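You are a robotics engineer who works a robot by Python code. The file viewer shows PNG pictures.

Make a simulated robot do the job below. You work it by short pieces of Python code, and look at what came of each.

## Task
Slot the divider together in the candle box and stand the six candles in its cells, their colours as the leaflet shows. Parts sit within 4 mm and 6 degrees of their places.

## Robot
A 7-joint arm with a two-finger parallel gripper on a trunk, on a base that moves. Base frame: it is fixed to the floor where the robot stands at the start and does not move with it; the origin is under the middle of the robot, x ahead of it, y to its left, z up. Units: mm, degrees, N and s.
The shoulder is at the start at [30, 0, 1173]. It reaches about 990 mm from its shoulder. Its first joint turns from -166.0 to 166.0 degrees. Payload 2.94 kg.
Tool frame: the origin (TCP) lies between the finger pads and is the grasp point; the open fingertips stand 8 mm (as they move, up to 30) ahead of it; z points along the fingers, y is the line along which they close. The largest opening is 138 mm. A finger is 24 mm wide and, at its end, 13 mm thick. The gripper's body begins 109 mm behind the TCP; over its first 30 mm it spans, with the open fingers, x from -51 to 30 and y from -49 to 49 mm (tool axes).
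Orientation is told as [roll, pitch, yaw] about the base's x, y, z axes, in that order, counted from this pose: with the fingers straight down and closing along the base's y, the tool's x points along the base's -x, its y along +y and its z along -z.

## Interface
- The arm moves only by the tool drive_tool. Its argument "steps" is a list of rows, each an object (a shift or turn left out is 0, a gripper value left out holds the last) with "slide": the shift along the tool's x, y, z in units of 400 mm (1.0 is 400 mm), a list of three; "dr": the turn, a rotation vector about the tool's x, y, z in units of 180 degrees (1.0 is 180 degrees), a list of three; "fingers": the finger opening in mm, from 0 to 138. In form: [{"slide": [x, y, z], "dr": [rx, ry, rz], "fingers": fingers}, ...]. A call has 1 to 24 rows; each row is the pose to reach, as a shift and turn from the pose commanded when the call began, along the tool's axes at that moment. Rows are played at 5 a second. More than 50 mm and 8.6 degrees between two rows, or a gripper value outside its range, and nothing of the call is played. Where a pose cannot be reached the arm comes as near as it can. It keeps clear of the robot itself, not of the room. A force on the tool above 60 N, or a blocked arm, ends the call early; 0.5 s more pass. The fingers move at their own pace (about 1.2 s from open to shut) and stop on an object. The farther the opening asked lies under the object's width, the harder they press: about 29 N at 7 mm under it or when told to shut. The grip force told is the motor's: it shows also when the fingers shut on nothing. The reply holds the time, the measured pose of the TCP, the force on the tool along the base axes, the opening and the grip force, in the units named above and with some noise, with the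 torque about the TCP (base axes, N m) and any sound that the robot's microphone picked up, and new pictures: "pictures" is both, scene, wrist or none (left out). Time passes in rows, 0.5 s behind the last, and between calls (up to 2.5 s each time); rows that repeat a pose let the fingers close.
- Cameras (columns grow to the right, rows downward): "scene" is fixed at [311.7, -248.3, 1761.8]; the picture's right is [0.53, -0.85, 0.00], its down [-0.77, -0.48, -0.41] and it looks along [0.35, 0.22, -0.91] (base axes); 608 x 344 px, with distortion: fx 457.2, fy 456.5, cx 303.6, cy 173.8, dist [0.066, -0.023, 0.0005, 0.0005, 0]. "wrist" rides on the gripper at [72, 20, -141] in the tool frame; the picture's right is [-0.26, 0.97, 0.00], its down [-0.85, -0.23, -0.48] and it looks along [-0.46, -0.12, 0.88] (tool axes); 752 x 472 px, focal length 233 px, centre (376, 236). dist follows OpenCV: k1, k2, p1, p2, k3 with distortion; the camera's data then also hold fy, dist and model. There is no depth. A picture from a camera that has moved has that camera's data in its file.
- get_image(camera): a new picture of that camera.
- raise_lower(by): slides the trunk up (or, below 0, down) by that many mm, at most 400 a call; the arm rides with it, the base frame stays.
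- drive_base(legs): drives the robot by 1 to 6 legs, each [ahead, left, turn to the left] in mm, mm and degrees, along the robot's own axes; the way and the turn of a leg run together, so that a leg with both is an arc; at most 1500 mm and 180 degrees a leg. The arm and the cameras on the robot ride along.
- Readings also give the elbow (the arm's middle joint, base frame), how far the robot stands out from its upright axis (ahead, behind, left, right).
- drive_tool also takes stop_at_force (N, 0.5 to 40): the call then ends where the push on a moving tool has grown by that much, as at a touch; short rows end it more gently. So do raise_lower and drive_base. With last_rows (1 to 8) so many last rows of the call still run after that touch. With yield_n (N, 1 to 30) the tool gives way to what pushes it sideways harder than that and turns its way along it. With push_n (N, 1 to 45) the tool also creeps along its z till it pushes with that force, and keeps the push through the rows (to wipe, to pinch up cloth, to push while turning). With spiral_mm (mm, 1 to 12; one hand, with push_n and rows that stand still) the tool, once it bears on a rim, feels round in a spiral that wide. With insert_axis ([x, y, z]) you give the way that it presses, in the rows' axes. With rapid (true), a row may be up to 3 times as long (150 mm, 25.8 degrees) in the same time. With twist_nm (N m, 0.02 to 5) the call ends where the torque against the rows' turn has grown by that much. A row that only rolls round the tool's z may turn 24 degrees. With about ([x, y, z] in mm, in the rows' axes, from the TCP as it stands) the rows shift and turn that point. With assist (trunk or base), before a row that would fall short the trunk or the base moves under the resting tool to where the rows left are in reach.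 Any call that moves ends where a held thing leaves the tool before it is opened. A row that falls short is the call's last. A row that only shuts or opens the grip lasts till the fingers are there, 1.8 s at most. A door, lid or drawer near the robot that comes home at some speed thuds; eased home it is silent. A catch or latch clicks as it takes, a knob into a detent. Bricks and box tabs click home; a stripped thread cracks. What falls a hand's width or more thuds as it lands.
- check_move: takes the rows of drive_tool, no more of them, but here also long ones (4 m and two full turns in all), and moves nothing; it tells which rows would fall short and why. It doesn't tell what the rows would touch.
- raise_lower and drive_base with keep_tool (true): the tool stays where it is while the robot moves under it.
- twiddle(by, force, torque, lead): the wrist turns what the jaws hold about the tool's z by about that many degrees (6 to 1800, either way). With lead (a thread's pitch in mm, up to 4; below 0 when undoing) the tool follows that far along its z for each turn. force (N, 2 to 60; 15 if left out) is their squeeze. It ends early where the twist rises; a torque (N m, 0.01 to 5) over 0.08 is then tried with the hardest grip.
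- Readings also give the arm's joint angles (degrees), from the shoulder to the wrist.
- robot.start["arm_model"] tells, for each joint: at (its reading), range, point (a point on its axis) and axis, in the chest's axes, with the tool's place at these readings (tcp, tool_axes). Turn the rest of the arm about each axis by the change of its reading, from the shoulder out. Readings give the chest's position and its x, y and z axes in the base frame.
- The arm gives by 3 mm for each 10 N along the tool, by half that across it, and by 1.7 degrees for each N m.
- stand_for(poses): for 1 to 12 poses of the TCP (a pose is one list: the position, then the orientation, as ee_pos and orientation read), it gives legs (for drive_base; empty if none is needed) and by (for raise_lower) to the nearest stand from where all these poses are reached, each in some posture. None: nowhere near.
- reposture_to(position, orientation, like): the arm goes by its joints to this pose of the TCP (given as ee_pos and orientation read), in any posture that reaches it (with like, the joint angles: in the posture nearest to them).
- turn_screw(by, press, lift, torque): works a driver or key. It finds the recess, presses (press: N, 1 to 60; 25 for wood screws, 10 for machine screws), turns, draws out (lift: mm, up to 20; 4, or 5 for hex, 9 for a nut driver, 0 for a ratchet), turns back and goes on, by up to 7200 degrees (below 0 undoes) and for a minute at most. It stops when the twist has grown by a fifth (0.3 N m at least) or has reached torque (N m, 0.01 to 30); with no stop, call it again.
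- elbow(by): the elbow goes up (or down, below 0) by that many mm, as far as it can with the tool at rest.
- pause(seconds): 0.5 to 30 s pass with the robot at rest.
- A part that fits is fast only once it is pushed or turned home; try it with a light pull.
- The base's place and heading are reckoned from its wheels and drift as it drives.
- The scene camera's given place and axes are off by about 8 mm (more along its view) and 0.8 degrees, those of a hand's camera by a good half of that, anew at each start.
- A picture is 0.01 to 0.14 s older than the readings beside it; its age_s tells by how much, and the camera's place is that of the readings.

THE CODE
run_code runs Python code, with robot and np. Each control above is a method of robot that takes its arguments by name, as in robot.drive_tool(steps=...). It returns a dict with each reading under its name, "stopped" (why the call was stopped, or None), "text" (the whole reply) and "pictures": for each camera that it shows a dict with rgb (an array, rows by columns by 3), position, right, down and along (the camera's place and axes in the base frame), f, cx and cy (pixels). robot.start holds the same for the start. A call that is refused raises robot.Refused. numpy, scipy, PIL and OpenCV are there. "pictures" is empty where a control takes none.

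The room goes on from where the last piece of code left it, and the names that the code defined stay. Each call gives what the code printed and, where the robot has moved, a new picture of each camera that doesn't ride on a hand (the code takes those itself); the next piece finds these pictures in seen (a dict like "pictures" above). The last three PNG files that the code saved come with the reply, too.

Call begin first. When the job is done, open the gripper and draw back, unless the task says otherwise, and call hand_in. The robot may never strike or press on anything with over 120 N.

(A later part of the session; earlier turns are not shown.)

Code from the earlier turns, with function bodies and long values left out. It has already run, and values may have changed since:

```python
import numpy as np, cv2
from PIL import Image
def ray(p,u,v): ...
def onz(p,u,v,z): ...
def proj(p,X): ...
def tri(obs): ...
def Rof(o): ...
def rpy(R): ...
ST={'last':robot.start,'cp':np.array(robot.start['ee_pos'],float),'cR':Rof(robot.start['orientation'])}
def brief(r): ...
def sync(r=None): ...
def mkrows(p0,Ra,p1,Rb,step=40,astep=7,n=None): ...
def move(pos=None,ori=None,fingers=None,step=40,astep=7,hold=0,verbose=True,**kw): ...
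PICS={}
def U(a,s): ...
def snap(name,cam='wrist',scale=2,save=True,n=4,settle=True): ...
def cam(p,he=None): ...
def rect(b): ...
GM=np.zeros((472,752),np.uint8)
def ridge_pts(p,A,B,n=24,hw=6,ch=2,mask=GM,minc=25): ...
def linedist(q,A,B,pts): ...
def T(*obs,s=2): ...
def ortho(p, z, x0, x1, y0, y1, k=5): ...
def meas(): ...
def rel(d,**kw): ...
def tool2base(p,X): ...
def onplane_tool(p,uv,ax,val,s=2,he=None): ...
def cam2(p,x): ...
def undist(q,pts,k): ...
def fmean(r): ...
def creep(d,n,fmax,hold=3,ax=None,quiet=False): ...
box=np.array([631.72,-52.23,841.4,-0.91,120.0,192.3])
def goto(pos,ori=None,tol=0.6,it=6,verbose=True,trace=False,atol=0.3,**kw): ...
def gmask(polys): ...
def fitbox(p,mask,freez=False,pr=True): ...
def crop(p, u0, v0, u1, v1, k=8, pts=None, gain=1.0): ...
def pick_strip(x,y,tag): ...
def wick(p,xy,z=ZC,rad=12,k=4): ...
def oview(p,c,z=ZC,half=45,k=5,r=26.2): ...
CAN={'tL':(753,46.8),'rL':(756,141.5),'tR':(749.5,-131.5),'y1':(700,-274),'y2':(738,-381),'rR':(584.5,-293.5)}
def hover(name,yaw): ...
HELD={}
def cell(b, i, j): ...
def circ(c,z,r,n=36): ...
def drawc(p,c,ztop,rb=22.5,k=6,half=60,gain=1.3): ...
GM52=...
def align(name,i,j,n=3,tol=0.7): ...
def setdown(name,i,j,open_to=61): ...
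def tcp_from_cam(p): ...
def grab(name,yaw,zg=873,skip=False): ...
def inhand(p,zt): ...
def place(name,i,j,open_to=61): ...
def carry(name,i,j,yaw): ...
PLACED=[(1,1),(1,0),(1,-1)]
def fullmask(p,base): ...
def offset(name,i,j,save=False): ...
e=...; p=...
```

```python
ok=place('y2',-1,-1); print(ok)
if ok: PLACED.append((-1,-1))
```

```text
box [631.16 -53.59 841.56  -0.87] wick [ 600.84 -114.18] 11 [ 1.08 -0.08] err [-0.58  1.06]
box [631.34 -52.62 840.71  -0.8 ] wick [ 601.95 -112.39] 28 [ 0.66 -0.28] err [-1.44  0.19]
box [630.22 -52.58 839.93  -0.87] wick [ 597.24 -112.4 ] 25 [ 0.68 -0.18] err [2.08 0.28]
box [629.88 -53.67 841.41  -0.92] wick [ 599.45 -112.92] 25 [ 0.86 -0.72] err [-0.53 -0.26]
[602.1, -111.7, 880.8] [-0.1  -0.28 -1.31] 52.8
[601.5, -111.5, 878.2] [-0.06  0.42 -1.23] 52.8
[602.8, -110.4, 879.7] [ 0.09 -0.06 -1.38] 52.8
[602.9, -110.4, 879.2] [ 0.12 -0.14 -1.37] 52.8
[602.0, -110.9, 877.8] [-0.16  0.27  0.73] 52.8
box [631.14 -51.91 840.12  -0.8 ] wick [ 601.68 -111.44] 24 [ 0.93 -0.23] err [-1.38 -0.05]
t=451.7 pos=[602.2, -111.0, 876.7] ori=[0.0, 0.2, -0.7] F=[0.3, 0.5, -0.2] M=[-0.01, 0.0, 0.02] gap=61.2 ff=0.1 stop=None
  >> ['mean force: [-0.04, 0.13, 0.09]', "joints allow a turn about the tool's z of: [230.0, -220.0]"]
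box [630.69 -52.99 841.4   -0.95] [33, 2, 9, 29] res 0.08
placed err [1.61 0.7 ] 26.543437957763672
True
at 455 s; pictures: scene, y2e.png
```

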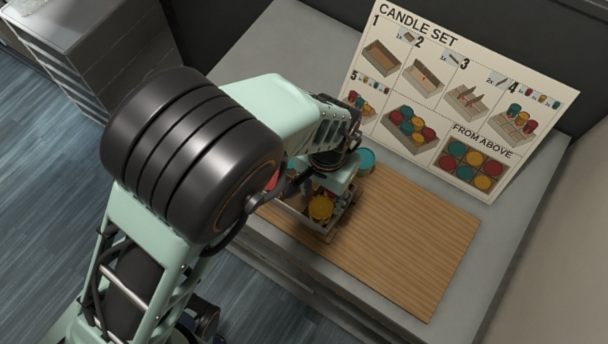

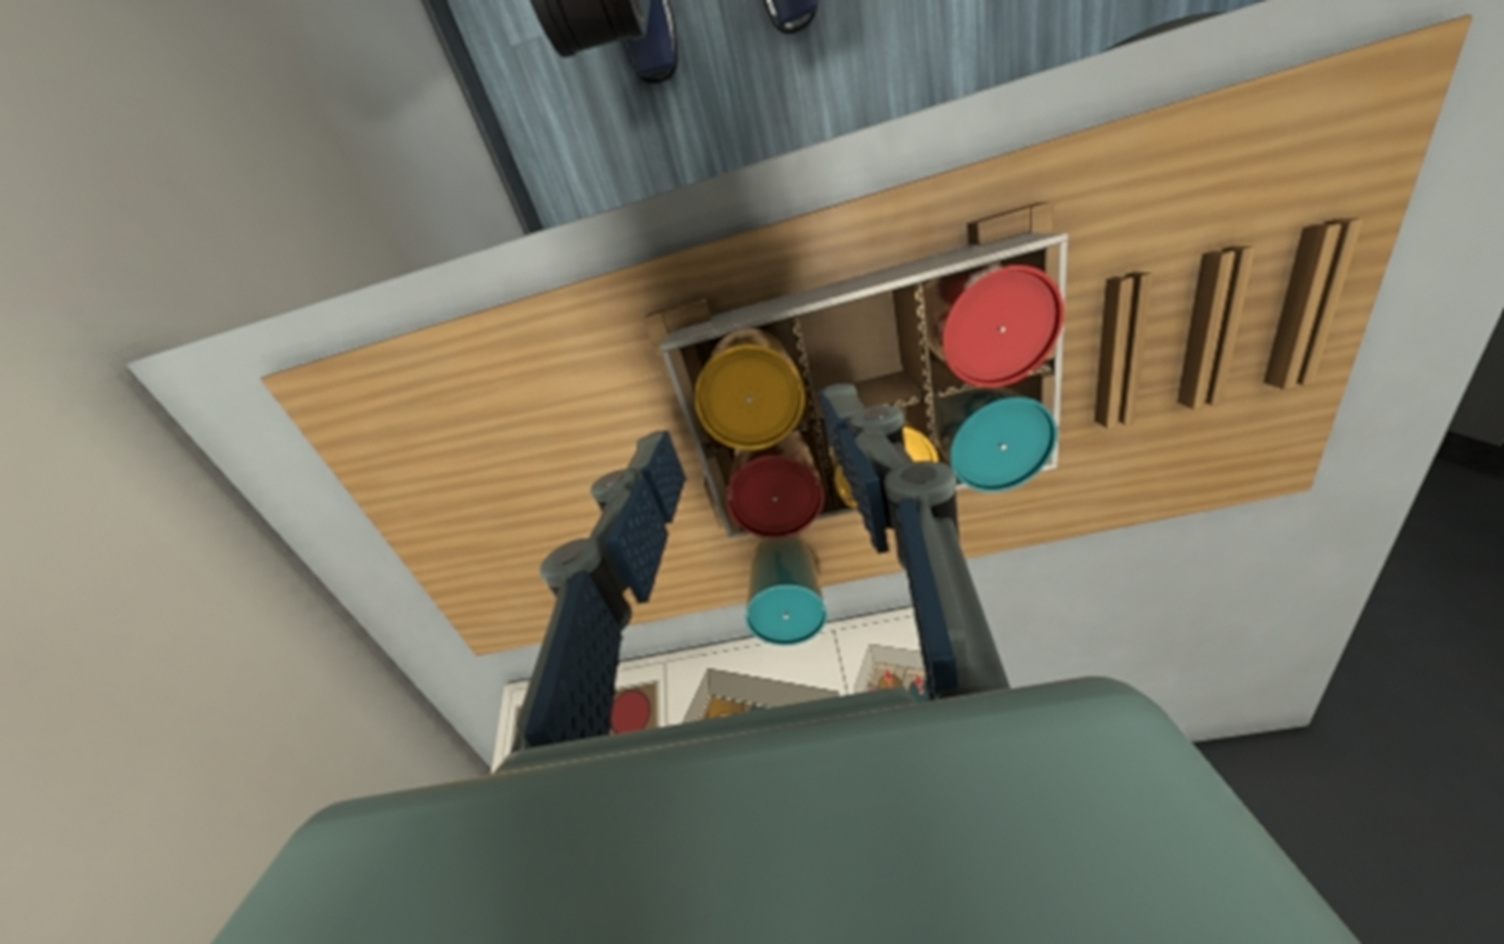

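```python
if grab('tR',-44.5): print(carry('tR',-1,0,-44.5))
print(ST['last']['orientation'])
```

```text
tR wick [ 748.08 -129.19] 65.4 off [-0.69  2.75] z 899.7959759711368 [ 749.9 -131.8  901. ] [ -0.2   0.2 -44.3] [481.4, -104.7, 1396.3]
off [0.2 0.1] 63 [ 748.4 -130.2  873.5]
t=463.8 pos=[748.9, -130.6, 873.8] ori=[-0.1, 0.3, -44.3] F=[0.3, 0.4, 1.0] M=[0.04, 0.07, -0.01] gap=51.8 ff=28.1 stop=None
weight [-0.08 -0.05 -1.44] 51.8 None
in hand (array([ 747.5 , -129.87]), 52.334774017333984, array([-0.23, -0.93, 17.51]))
box [630.52 -53.09 841.12  -0.81] wick [602.1 -54. ] 45 [-0.4  -0.67] err [-1.57  1.33]
box [629.94 -53.89 841.56  -0.74] wick [599.2  -53.39] 42 [-0.47 -0.59] err [ 0.74 -0.12]
True
[-0.2, 0.2, -44.3]
at 475 s; pictures: scene, o.png, tRp.png
```

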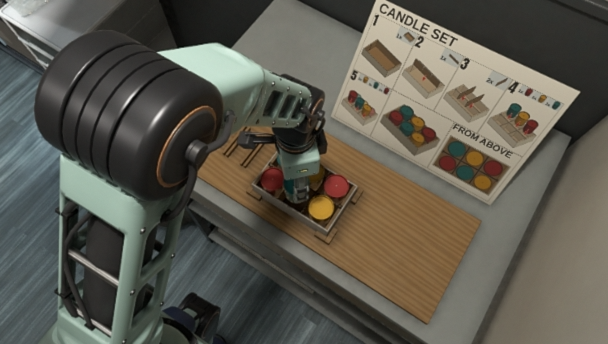

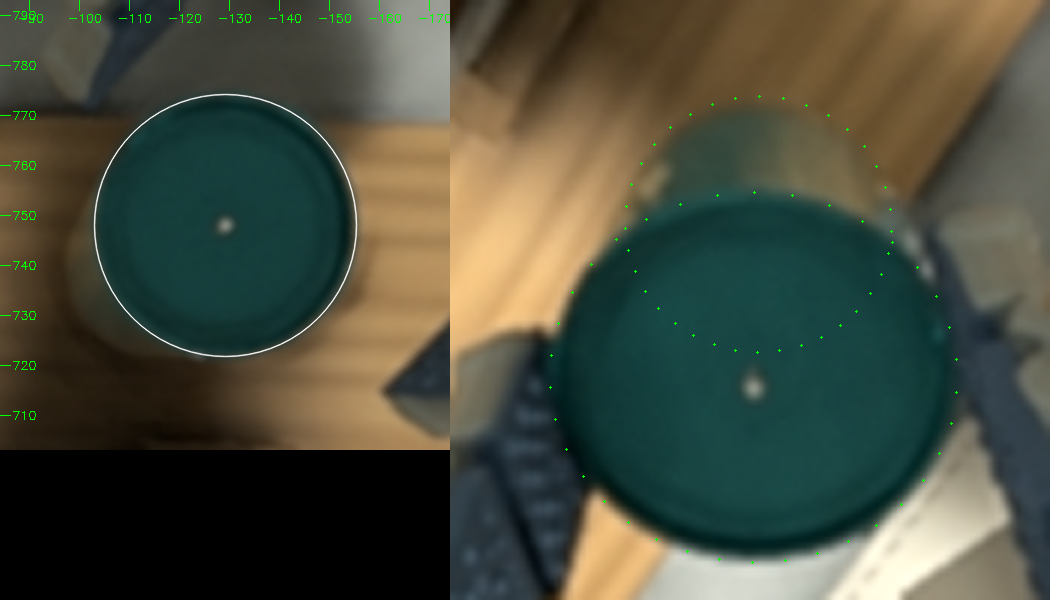

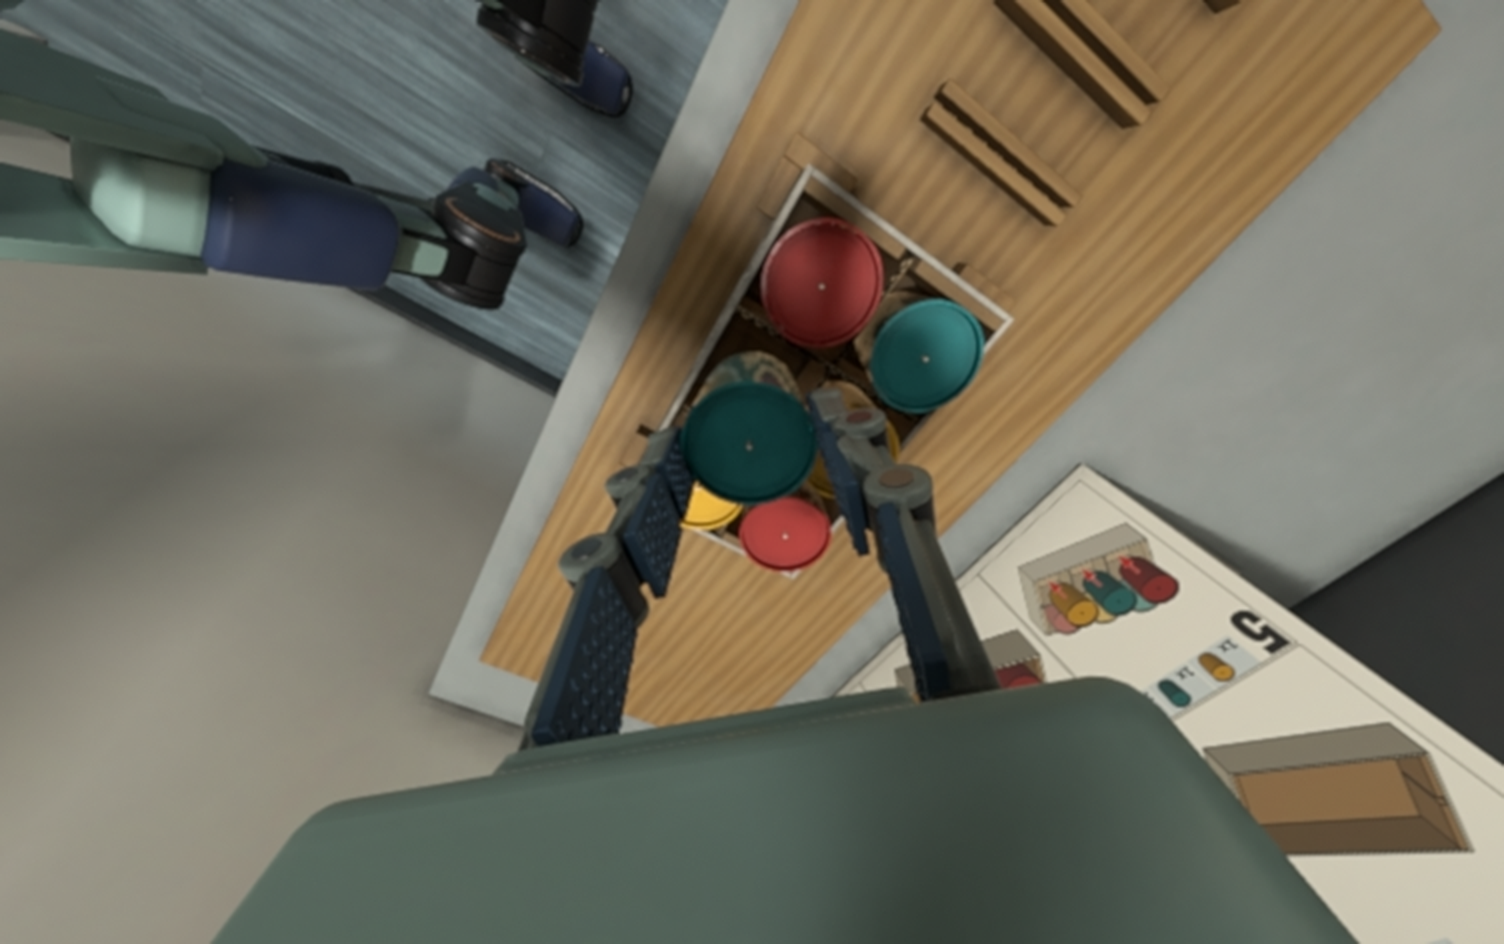

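```python
r=rel([0,0,895-meas()[0][2]],step=4,stop_at_force=3)
p=snap('tRq'); m=fullmask(p,GM52); b=fitbox(p,m,True); b0=fitbox(p,m,False)
c,g,t=inhand(p,HELD['zt']); print(c,g,t,cell(b,-1,0)-c,cell(b0,-1,0)-c)
for ij in PLACED:
    w,g=wick(p,cell(b0,*ij),z=b0[2]+17,rad=6); print(ij,w-cell(b0,*ij),round(g),(Rof(p['ori']).T@(np.r_[w,858]-tcp_from_cam(p)))[:2])
```

```text
t=477.2 pos=[599.2, -52.3, 894.7] ori=[-0.2, 0.2, -44.3] F=[0.1, 0.4, -2.2] M=[0.0, 0.01, 0.01] gap=51.8 ff=28.5 stop=None
  >> ["joints allow a turn about the tool's z of: [180.0, -270.0]"]
box [629.31 -52.92 841.13  -0.78] [40, 2, 8, 19] res 0.11
box [629.33 -52.95 841.4   -0.78] [40, 3, 8, 19] res 0.15
[598.56 -53.43] 51.9536018371582 [-0.83 -0.29 17.51] [0.75 0.92] [0.77 0.89]
(1, 1) [0.47 0.33] 77 [-3.12 86.33]
(1, 0) [0.92 1.56] 18 [-43.9   44.01]
(1, -1) [ 0.53 -1.13] 52 [-86.82  -1.69]
(-1, 1) [-0.58  0.79] 56 [41.45 44.61]
(-1, -1) [-3.3   2.09] 32 [-38.32 -43.38]
at 478 s; pictures: scene, tRq.png
```

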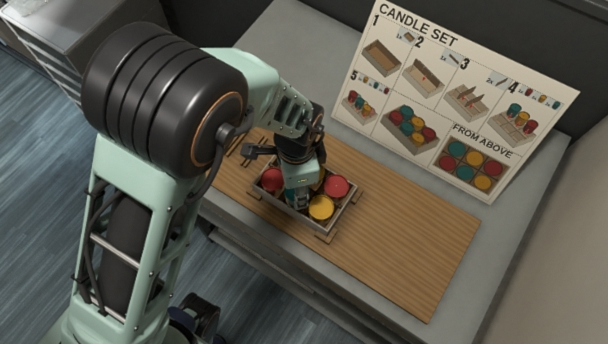

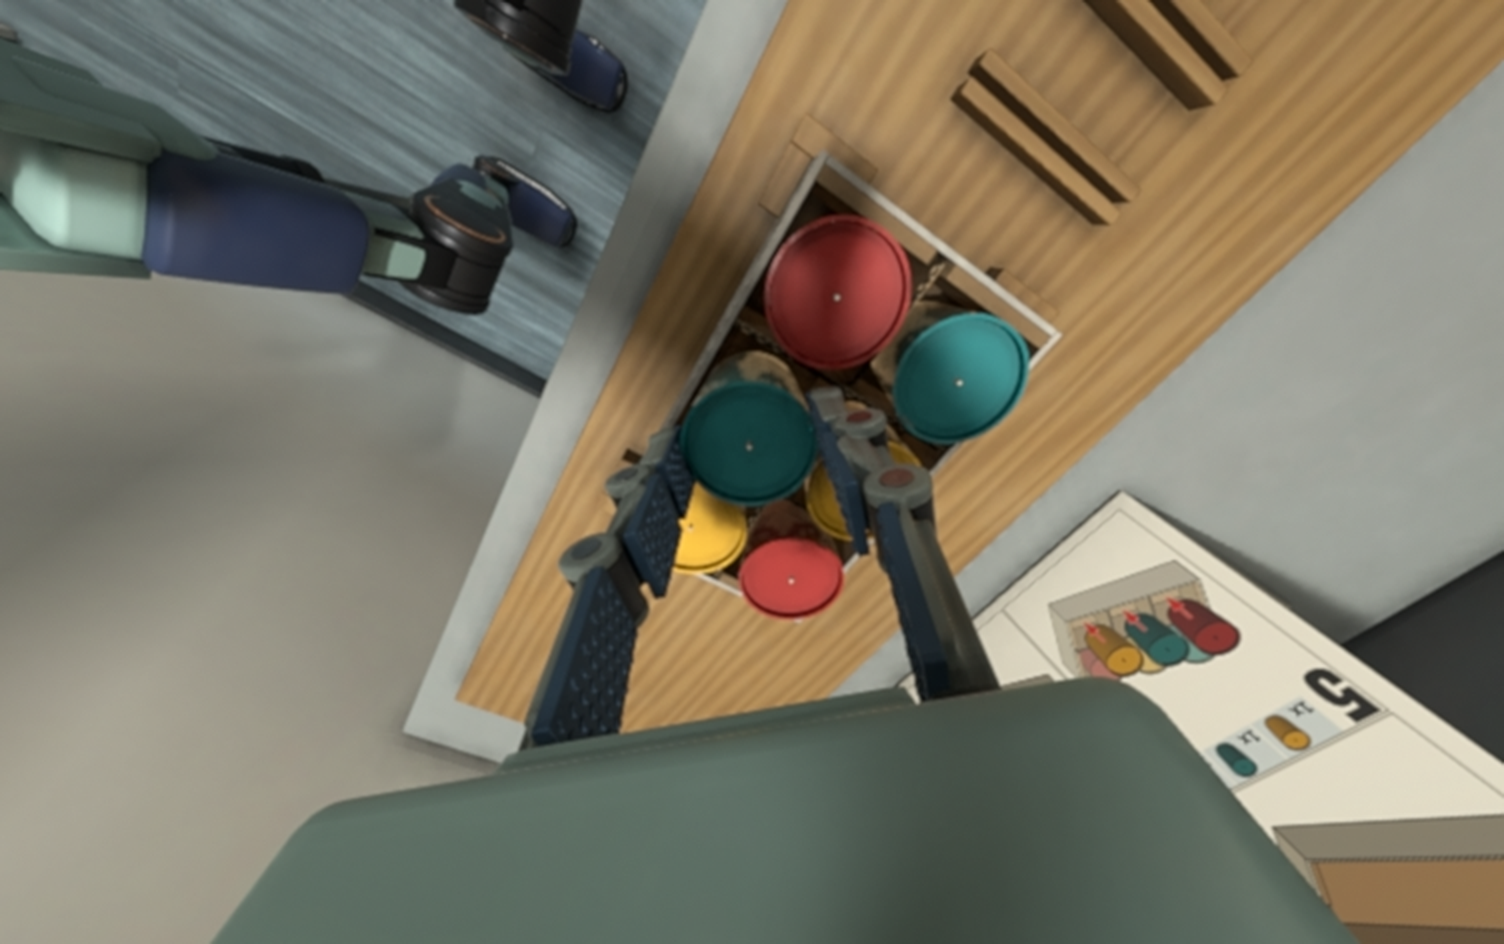

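```python
w=onz(cam(p),*U((690,526),2),b0[2]+17); print(w[:2]-cell(b0,-1,-1),Rof(p['ori']).T@(w-tcp_from_cam(p)))
rel([0.7,0.8,0],hold=2,verbose=False)
ok=setdown('tR',-1,0,open_to=59); print(ok)
if ok: PLACED.append((-1,0))
```

```text
[1.2  1.93] [-41.65 -40.35  35.09]
[600.6, -52.1, 879.6] [ 0.42  0.01 -1.28] 51.8
[600.7, -52.1, 879.2] [-0.06  0.22 -1.48] 51.8
[600.4, -51.2, 879.6] [-0.2  -0.03 -1.15] 51.8
[600.7, -52.1, 876.9] [-0.24 -0.15 -1.43] 51.8
[599.8, -50.5, 875.0] [-0.39 -0.2  -1.13] 51.8
[599.9, -50.4, 875.0] [0.16 0.06 2.61] 51.8
box [630.9  -53.59 842.11  -0.83] wick [600.77 -53.39] 47 [-0.74 -0.33] err [0.13 0.24]
t=488.8 pos=[599.8, -50.4, 875.0] ori=[-0.2, 0.2, -44.3] F=[-0.5, -0.3, -0.5] M=[0.02, 0.03, 0.02] gap=58.8 ff=0.0 stop=None
  >> ['mean force: [-0.05, -0.11, -0.03]', "joints allow a turn about the tool's z of: [180.0, -270.0]"]
box [629.17 -53.48 841.4   -0.88] [40, 5, 14, 23] res 0.14
placed err [-0.24  0.45] 29.68892478942871
True
at 492 s; pictures: scene, tRe.png
```

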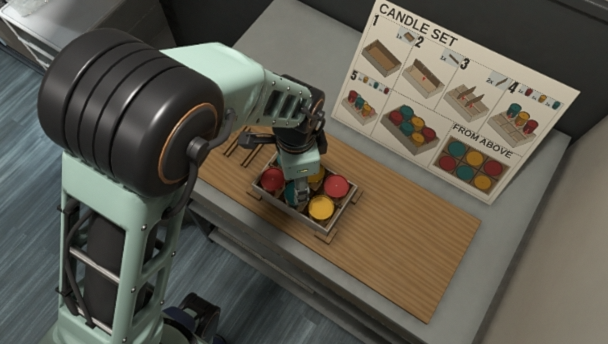

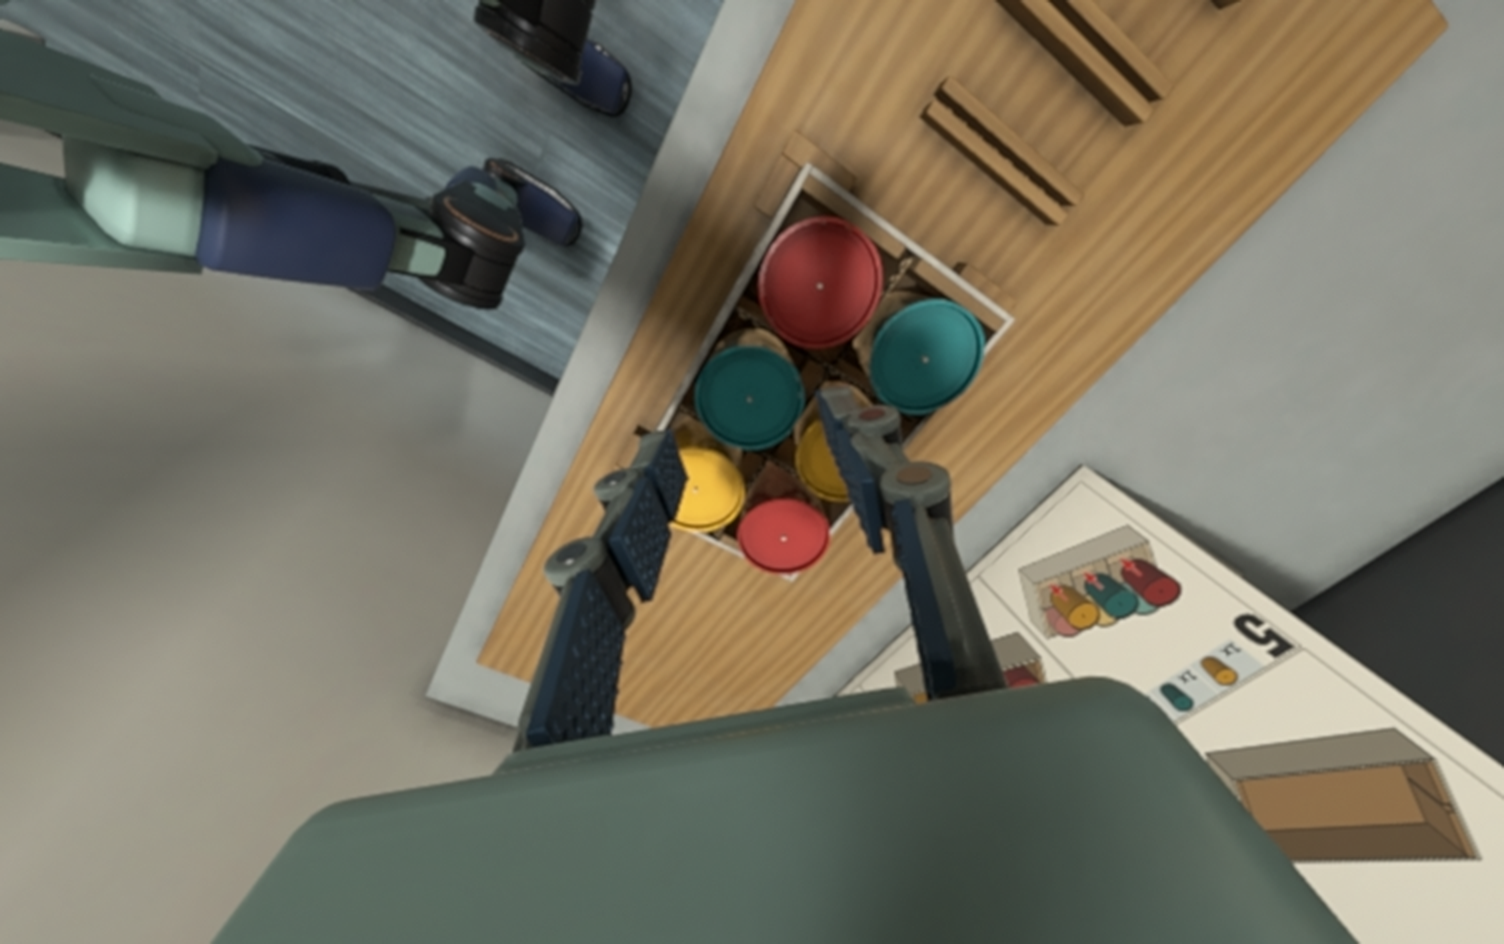

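```python
rel([0,0,30],fingers=138,hold=4,verbose=False)
V=[]
for nm,pos,ori in [('z1',[690,-70,960],[0,0,0]),('z2',[640,-110,950],[0,0,-90]),('z3',[640,0,950],[0,0,90])]:
    move([pos[0],pos[1],965],ori,verbose=False); move(pos,ori,verbose=False); p=snap(nm,save=False); b=fitbox(p,fullmask(p,GM),True); V.append((p,b))
    print([ (ij,np.round(wick(p,cell(b,*ij),z=b[2]+17,rad=6)[0]-cell(b,*ij),1).tolist()) for ij in PLACED])
for ij in PLACED:
    ob=[]
    for p,b in V:
        w,g=wick(p,cell(b,*ij),z=b[2]+17,rad=6); uv=proj(cam(p),np.r_[w,b[2]+17])[0]
        q=cam(p); q['position']=q['position']-(b[:3]-box[:3]); ob.append((q,*uv))
    X,rr=tri(ob); print(ij,X-np.r_[cell(box,*ij),box[2]],rr)
p,b=V[0]; Image.fromarray(ortho(p,b[2]+8,555,710,-165,60,5)).save('o.png')
move([600,-60,1020],[0,0,0],verbose=False)
move([480,-250,1100],[0,0,0]); snap('end','scene',3)
```

```text
box [631.15 -51.52 840.77  -0.72] [40, 13, 22, 19] res 0.08
[((1, 1), [-0.2, 0.5]), ((1, 0), [-0.8, -0.1]), ((1, -1), [-0.5, -1.2]), ((-1, 1), [-1.3, 1.0]), ((-1, -1), [1.0, 0.2]), ((-1, 0), [-0.5, 0.2])]
box [630.59 -51.89 840.49  -0.8 ] [27, 18, 14, 9] res 0.07
[((1, 1), [-0.3, 0.4]), ((1, 0), [-0.8, -0.5]), ((1, -1), [-0.3, -1.1]), ((-1, 1), [-1.6, 0.9]), ((-1, -1), [0.7, 0.1]), ((-1, 0), [-0.9, 0.2])]
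box [630.83 -51.96 840.87  -0.89] [12, 13, 31, 14] res 0.06
[((1, 1), [-0.1, 0.4]), ((1, 0), [-0.9, -0.1]), ((1, -1), [0.0, -1.1]), ((-1, 1), [-1.3, 0.8]), ((-1, -1), [1.0, 0.2]), ((-1, 0), [-0.6, 0.3])]
(1, 1) [-0.24  0.46 17.01] [0.2, 0.0, 0.2]
(1, 0) [-0.83 -0.22 17.25] [0.2, 0.2, 0.1]
(1, -1) [-0.18 -1.11 17.05] [0.1, 0.1, 0.2]
(-1, 1) [-1.32  0.66 17.9 ] [0.1, 0.1, 0.2]
(-1, -1) [ 1.13  0.41 18.15] [0.1, 0.1, 0.1]
(-1, 0) [-0.48  0.17 18.22] [0.1, 0.1, 0.0]
t=512.4 pos=[481.0, -252.6, 1103.2] ori=[0.1, 0.2, 0.1] F=[-0.3, 0.6, 0.5] M=[0.0, 0.0, 0.01] gap=137.6 ff=0.0 stop=None
  >> ["joints allow a turn about the tool's z of: [200.0, -130.0]"]
at 513 s; pictures: scene, o.png, end.png
```

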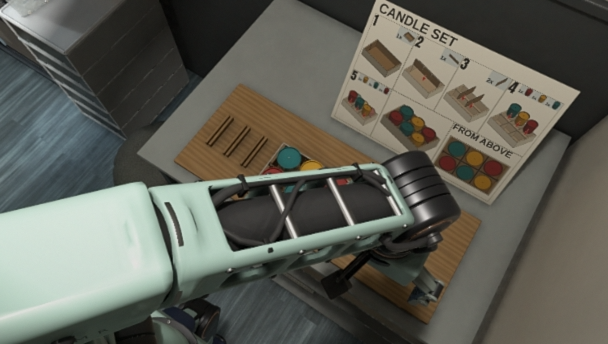

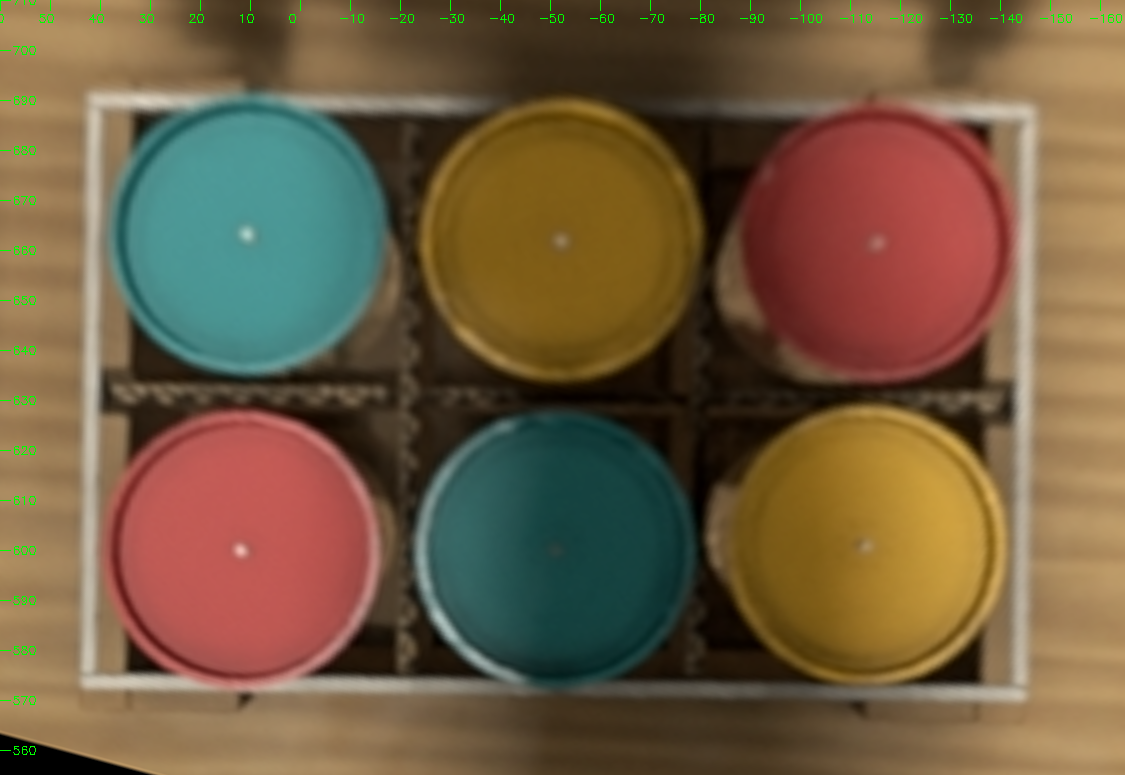

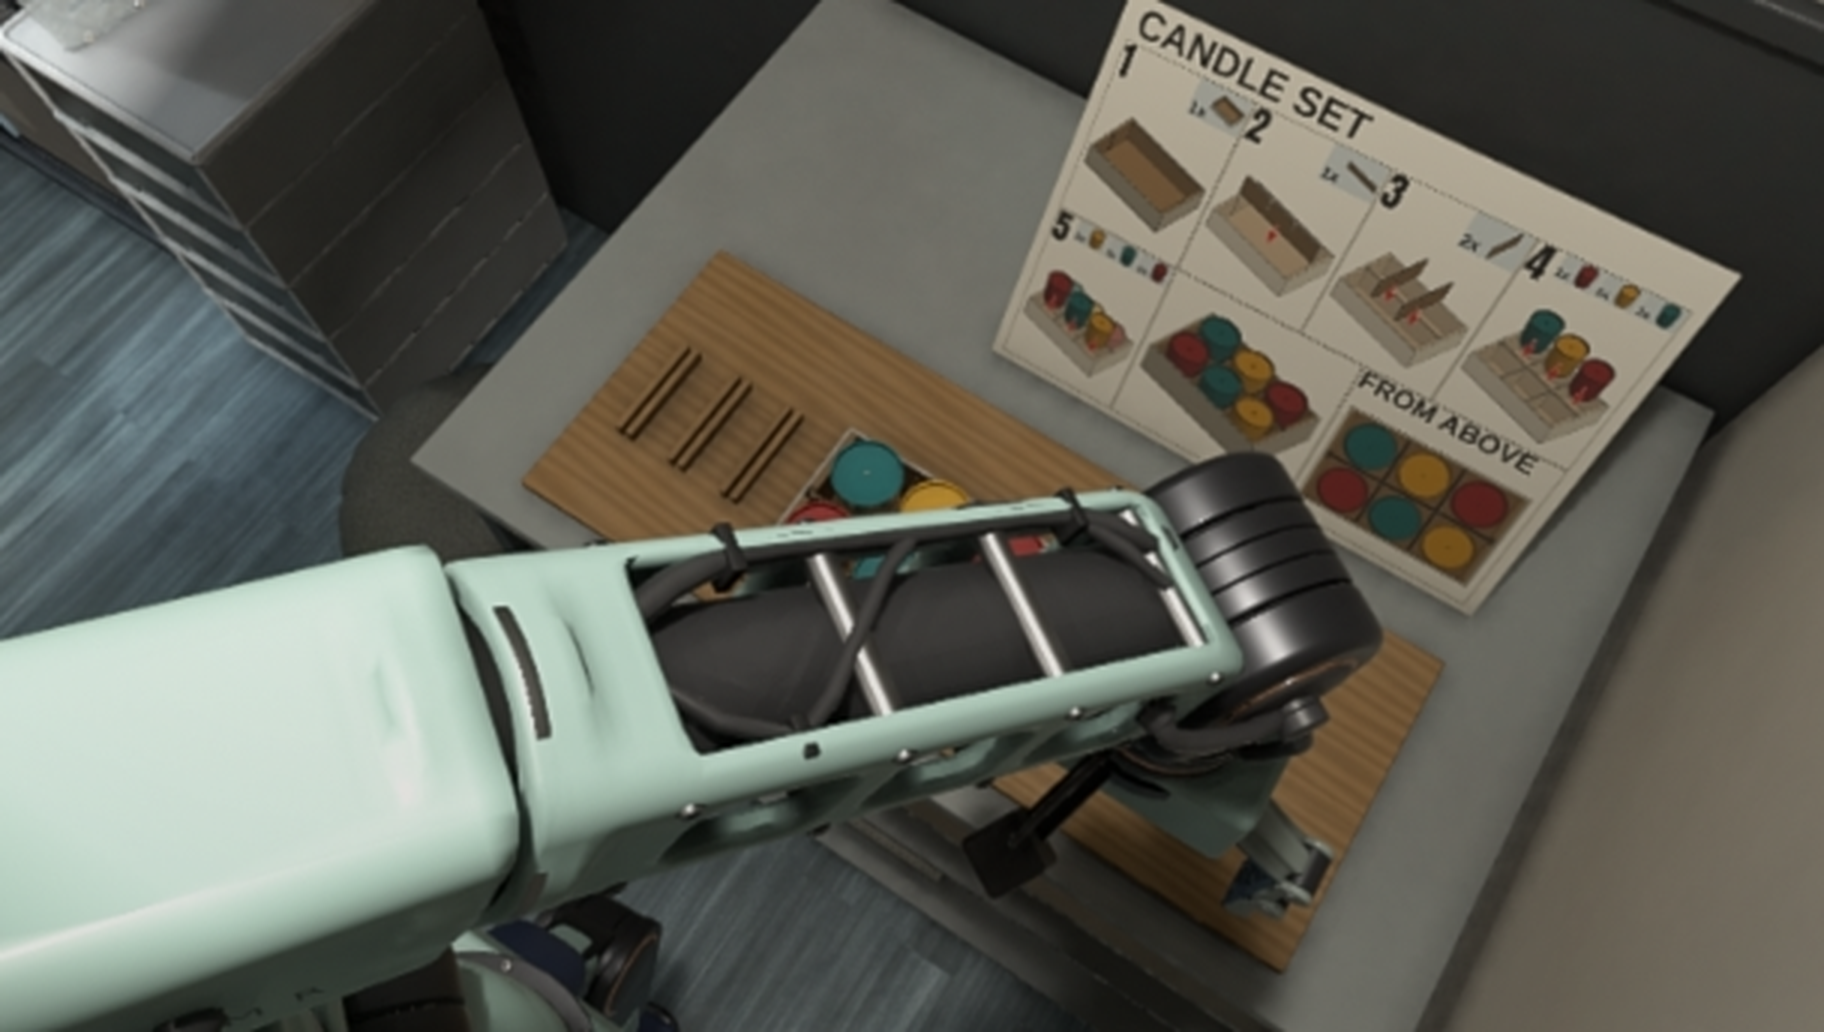

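```python
move([520,220,1080],[0,0,0]); snap('end','scene',3)
```

```text
t=517.4 pos=[519.9, 217.4, 1080.5] ori=[-0.1, 0.3, 0.1] F=[-0.3, 0.3, 0.2] M=[0.05, 0.01, 0.01] gap=137.6 ff=0.0 stop=None
  >> ["joints allow a turn about the tool's z of: [140.0, -220.0]"]
at 518 s; pictures: scene, end.png
```

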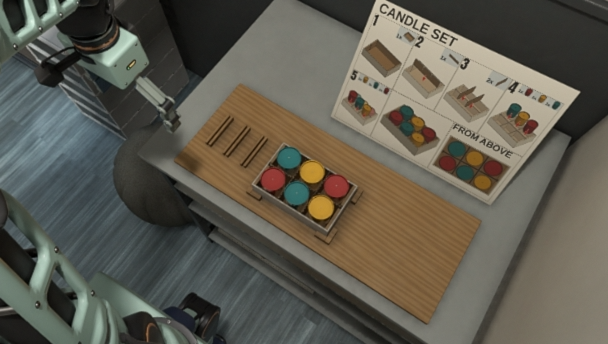

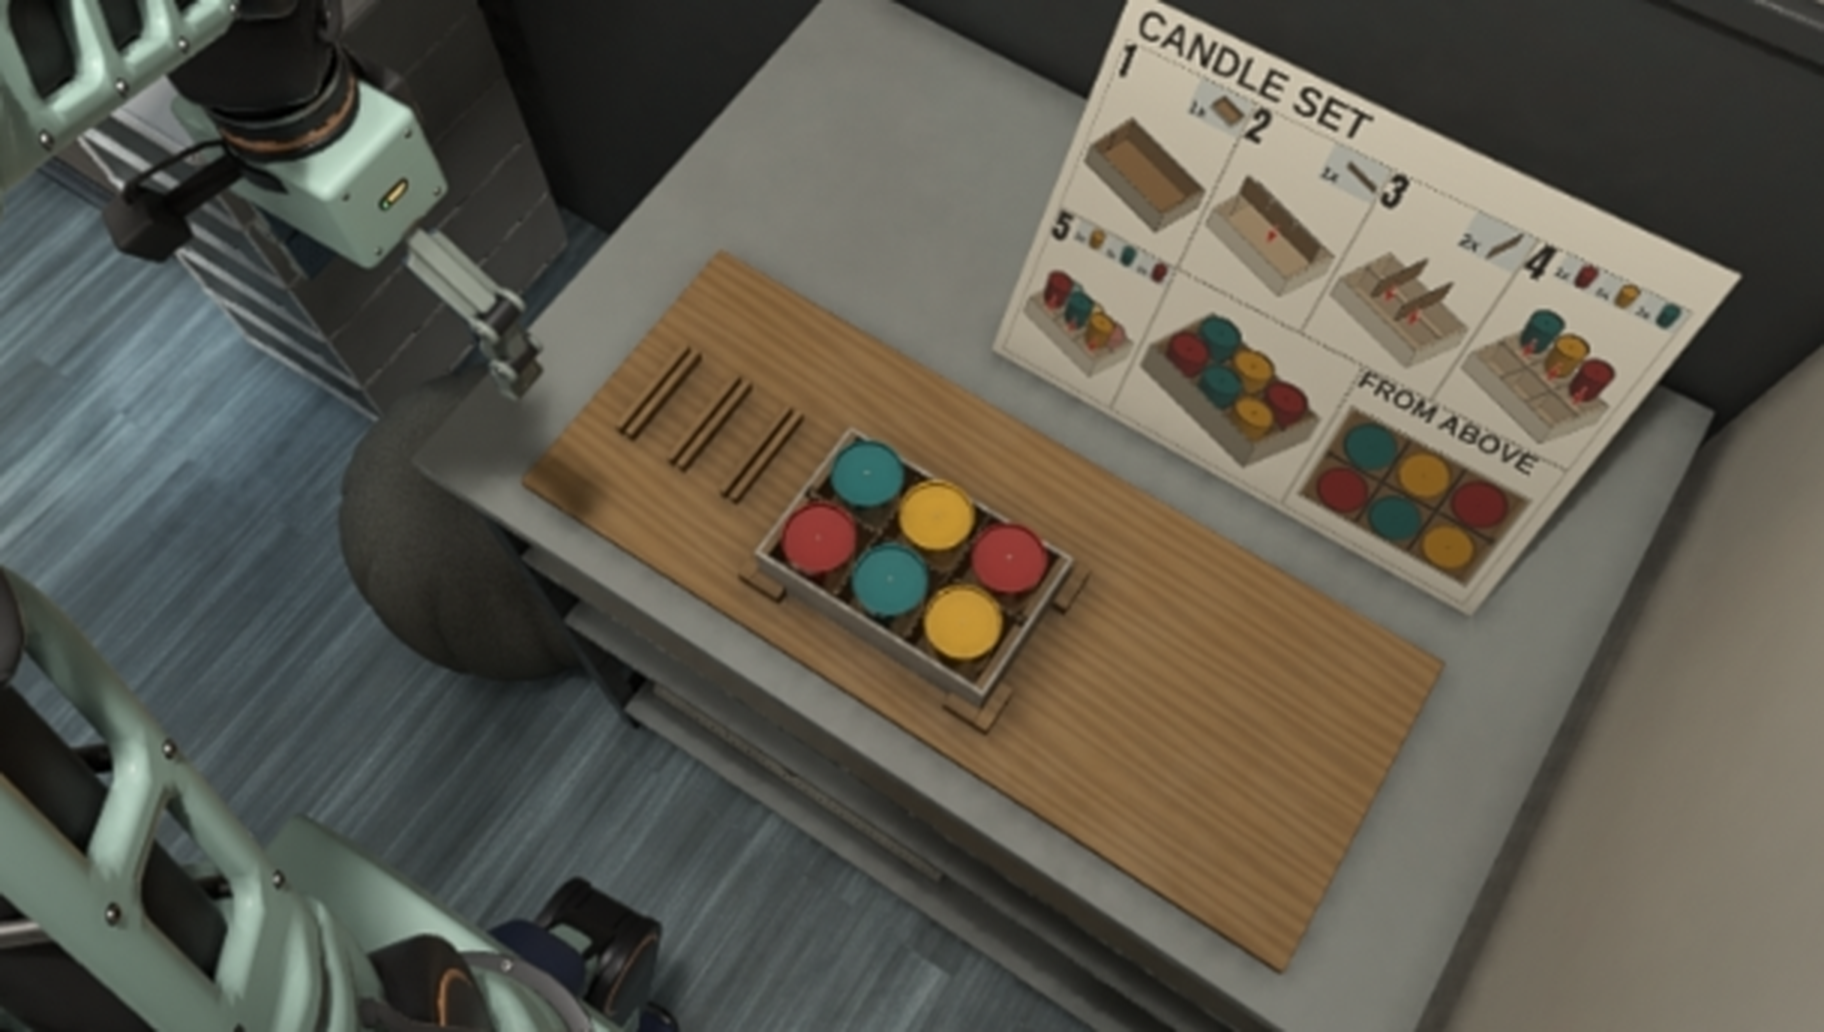

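Request:
hand_in()

```text
Handed in.
```

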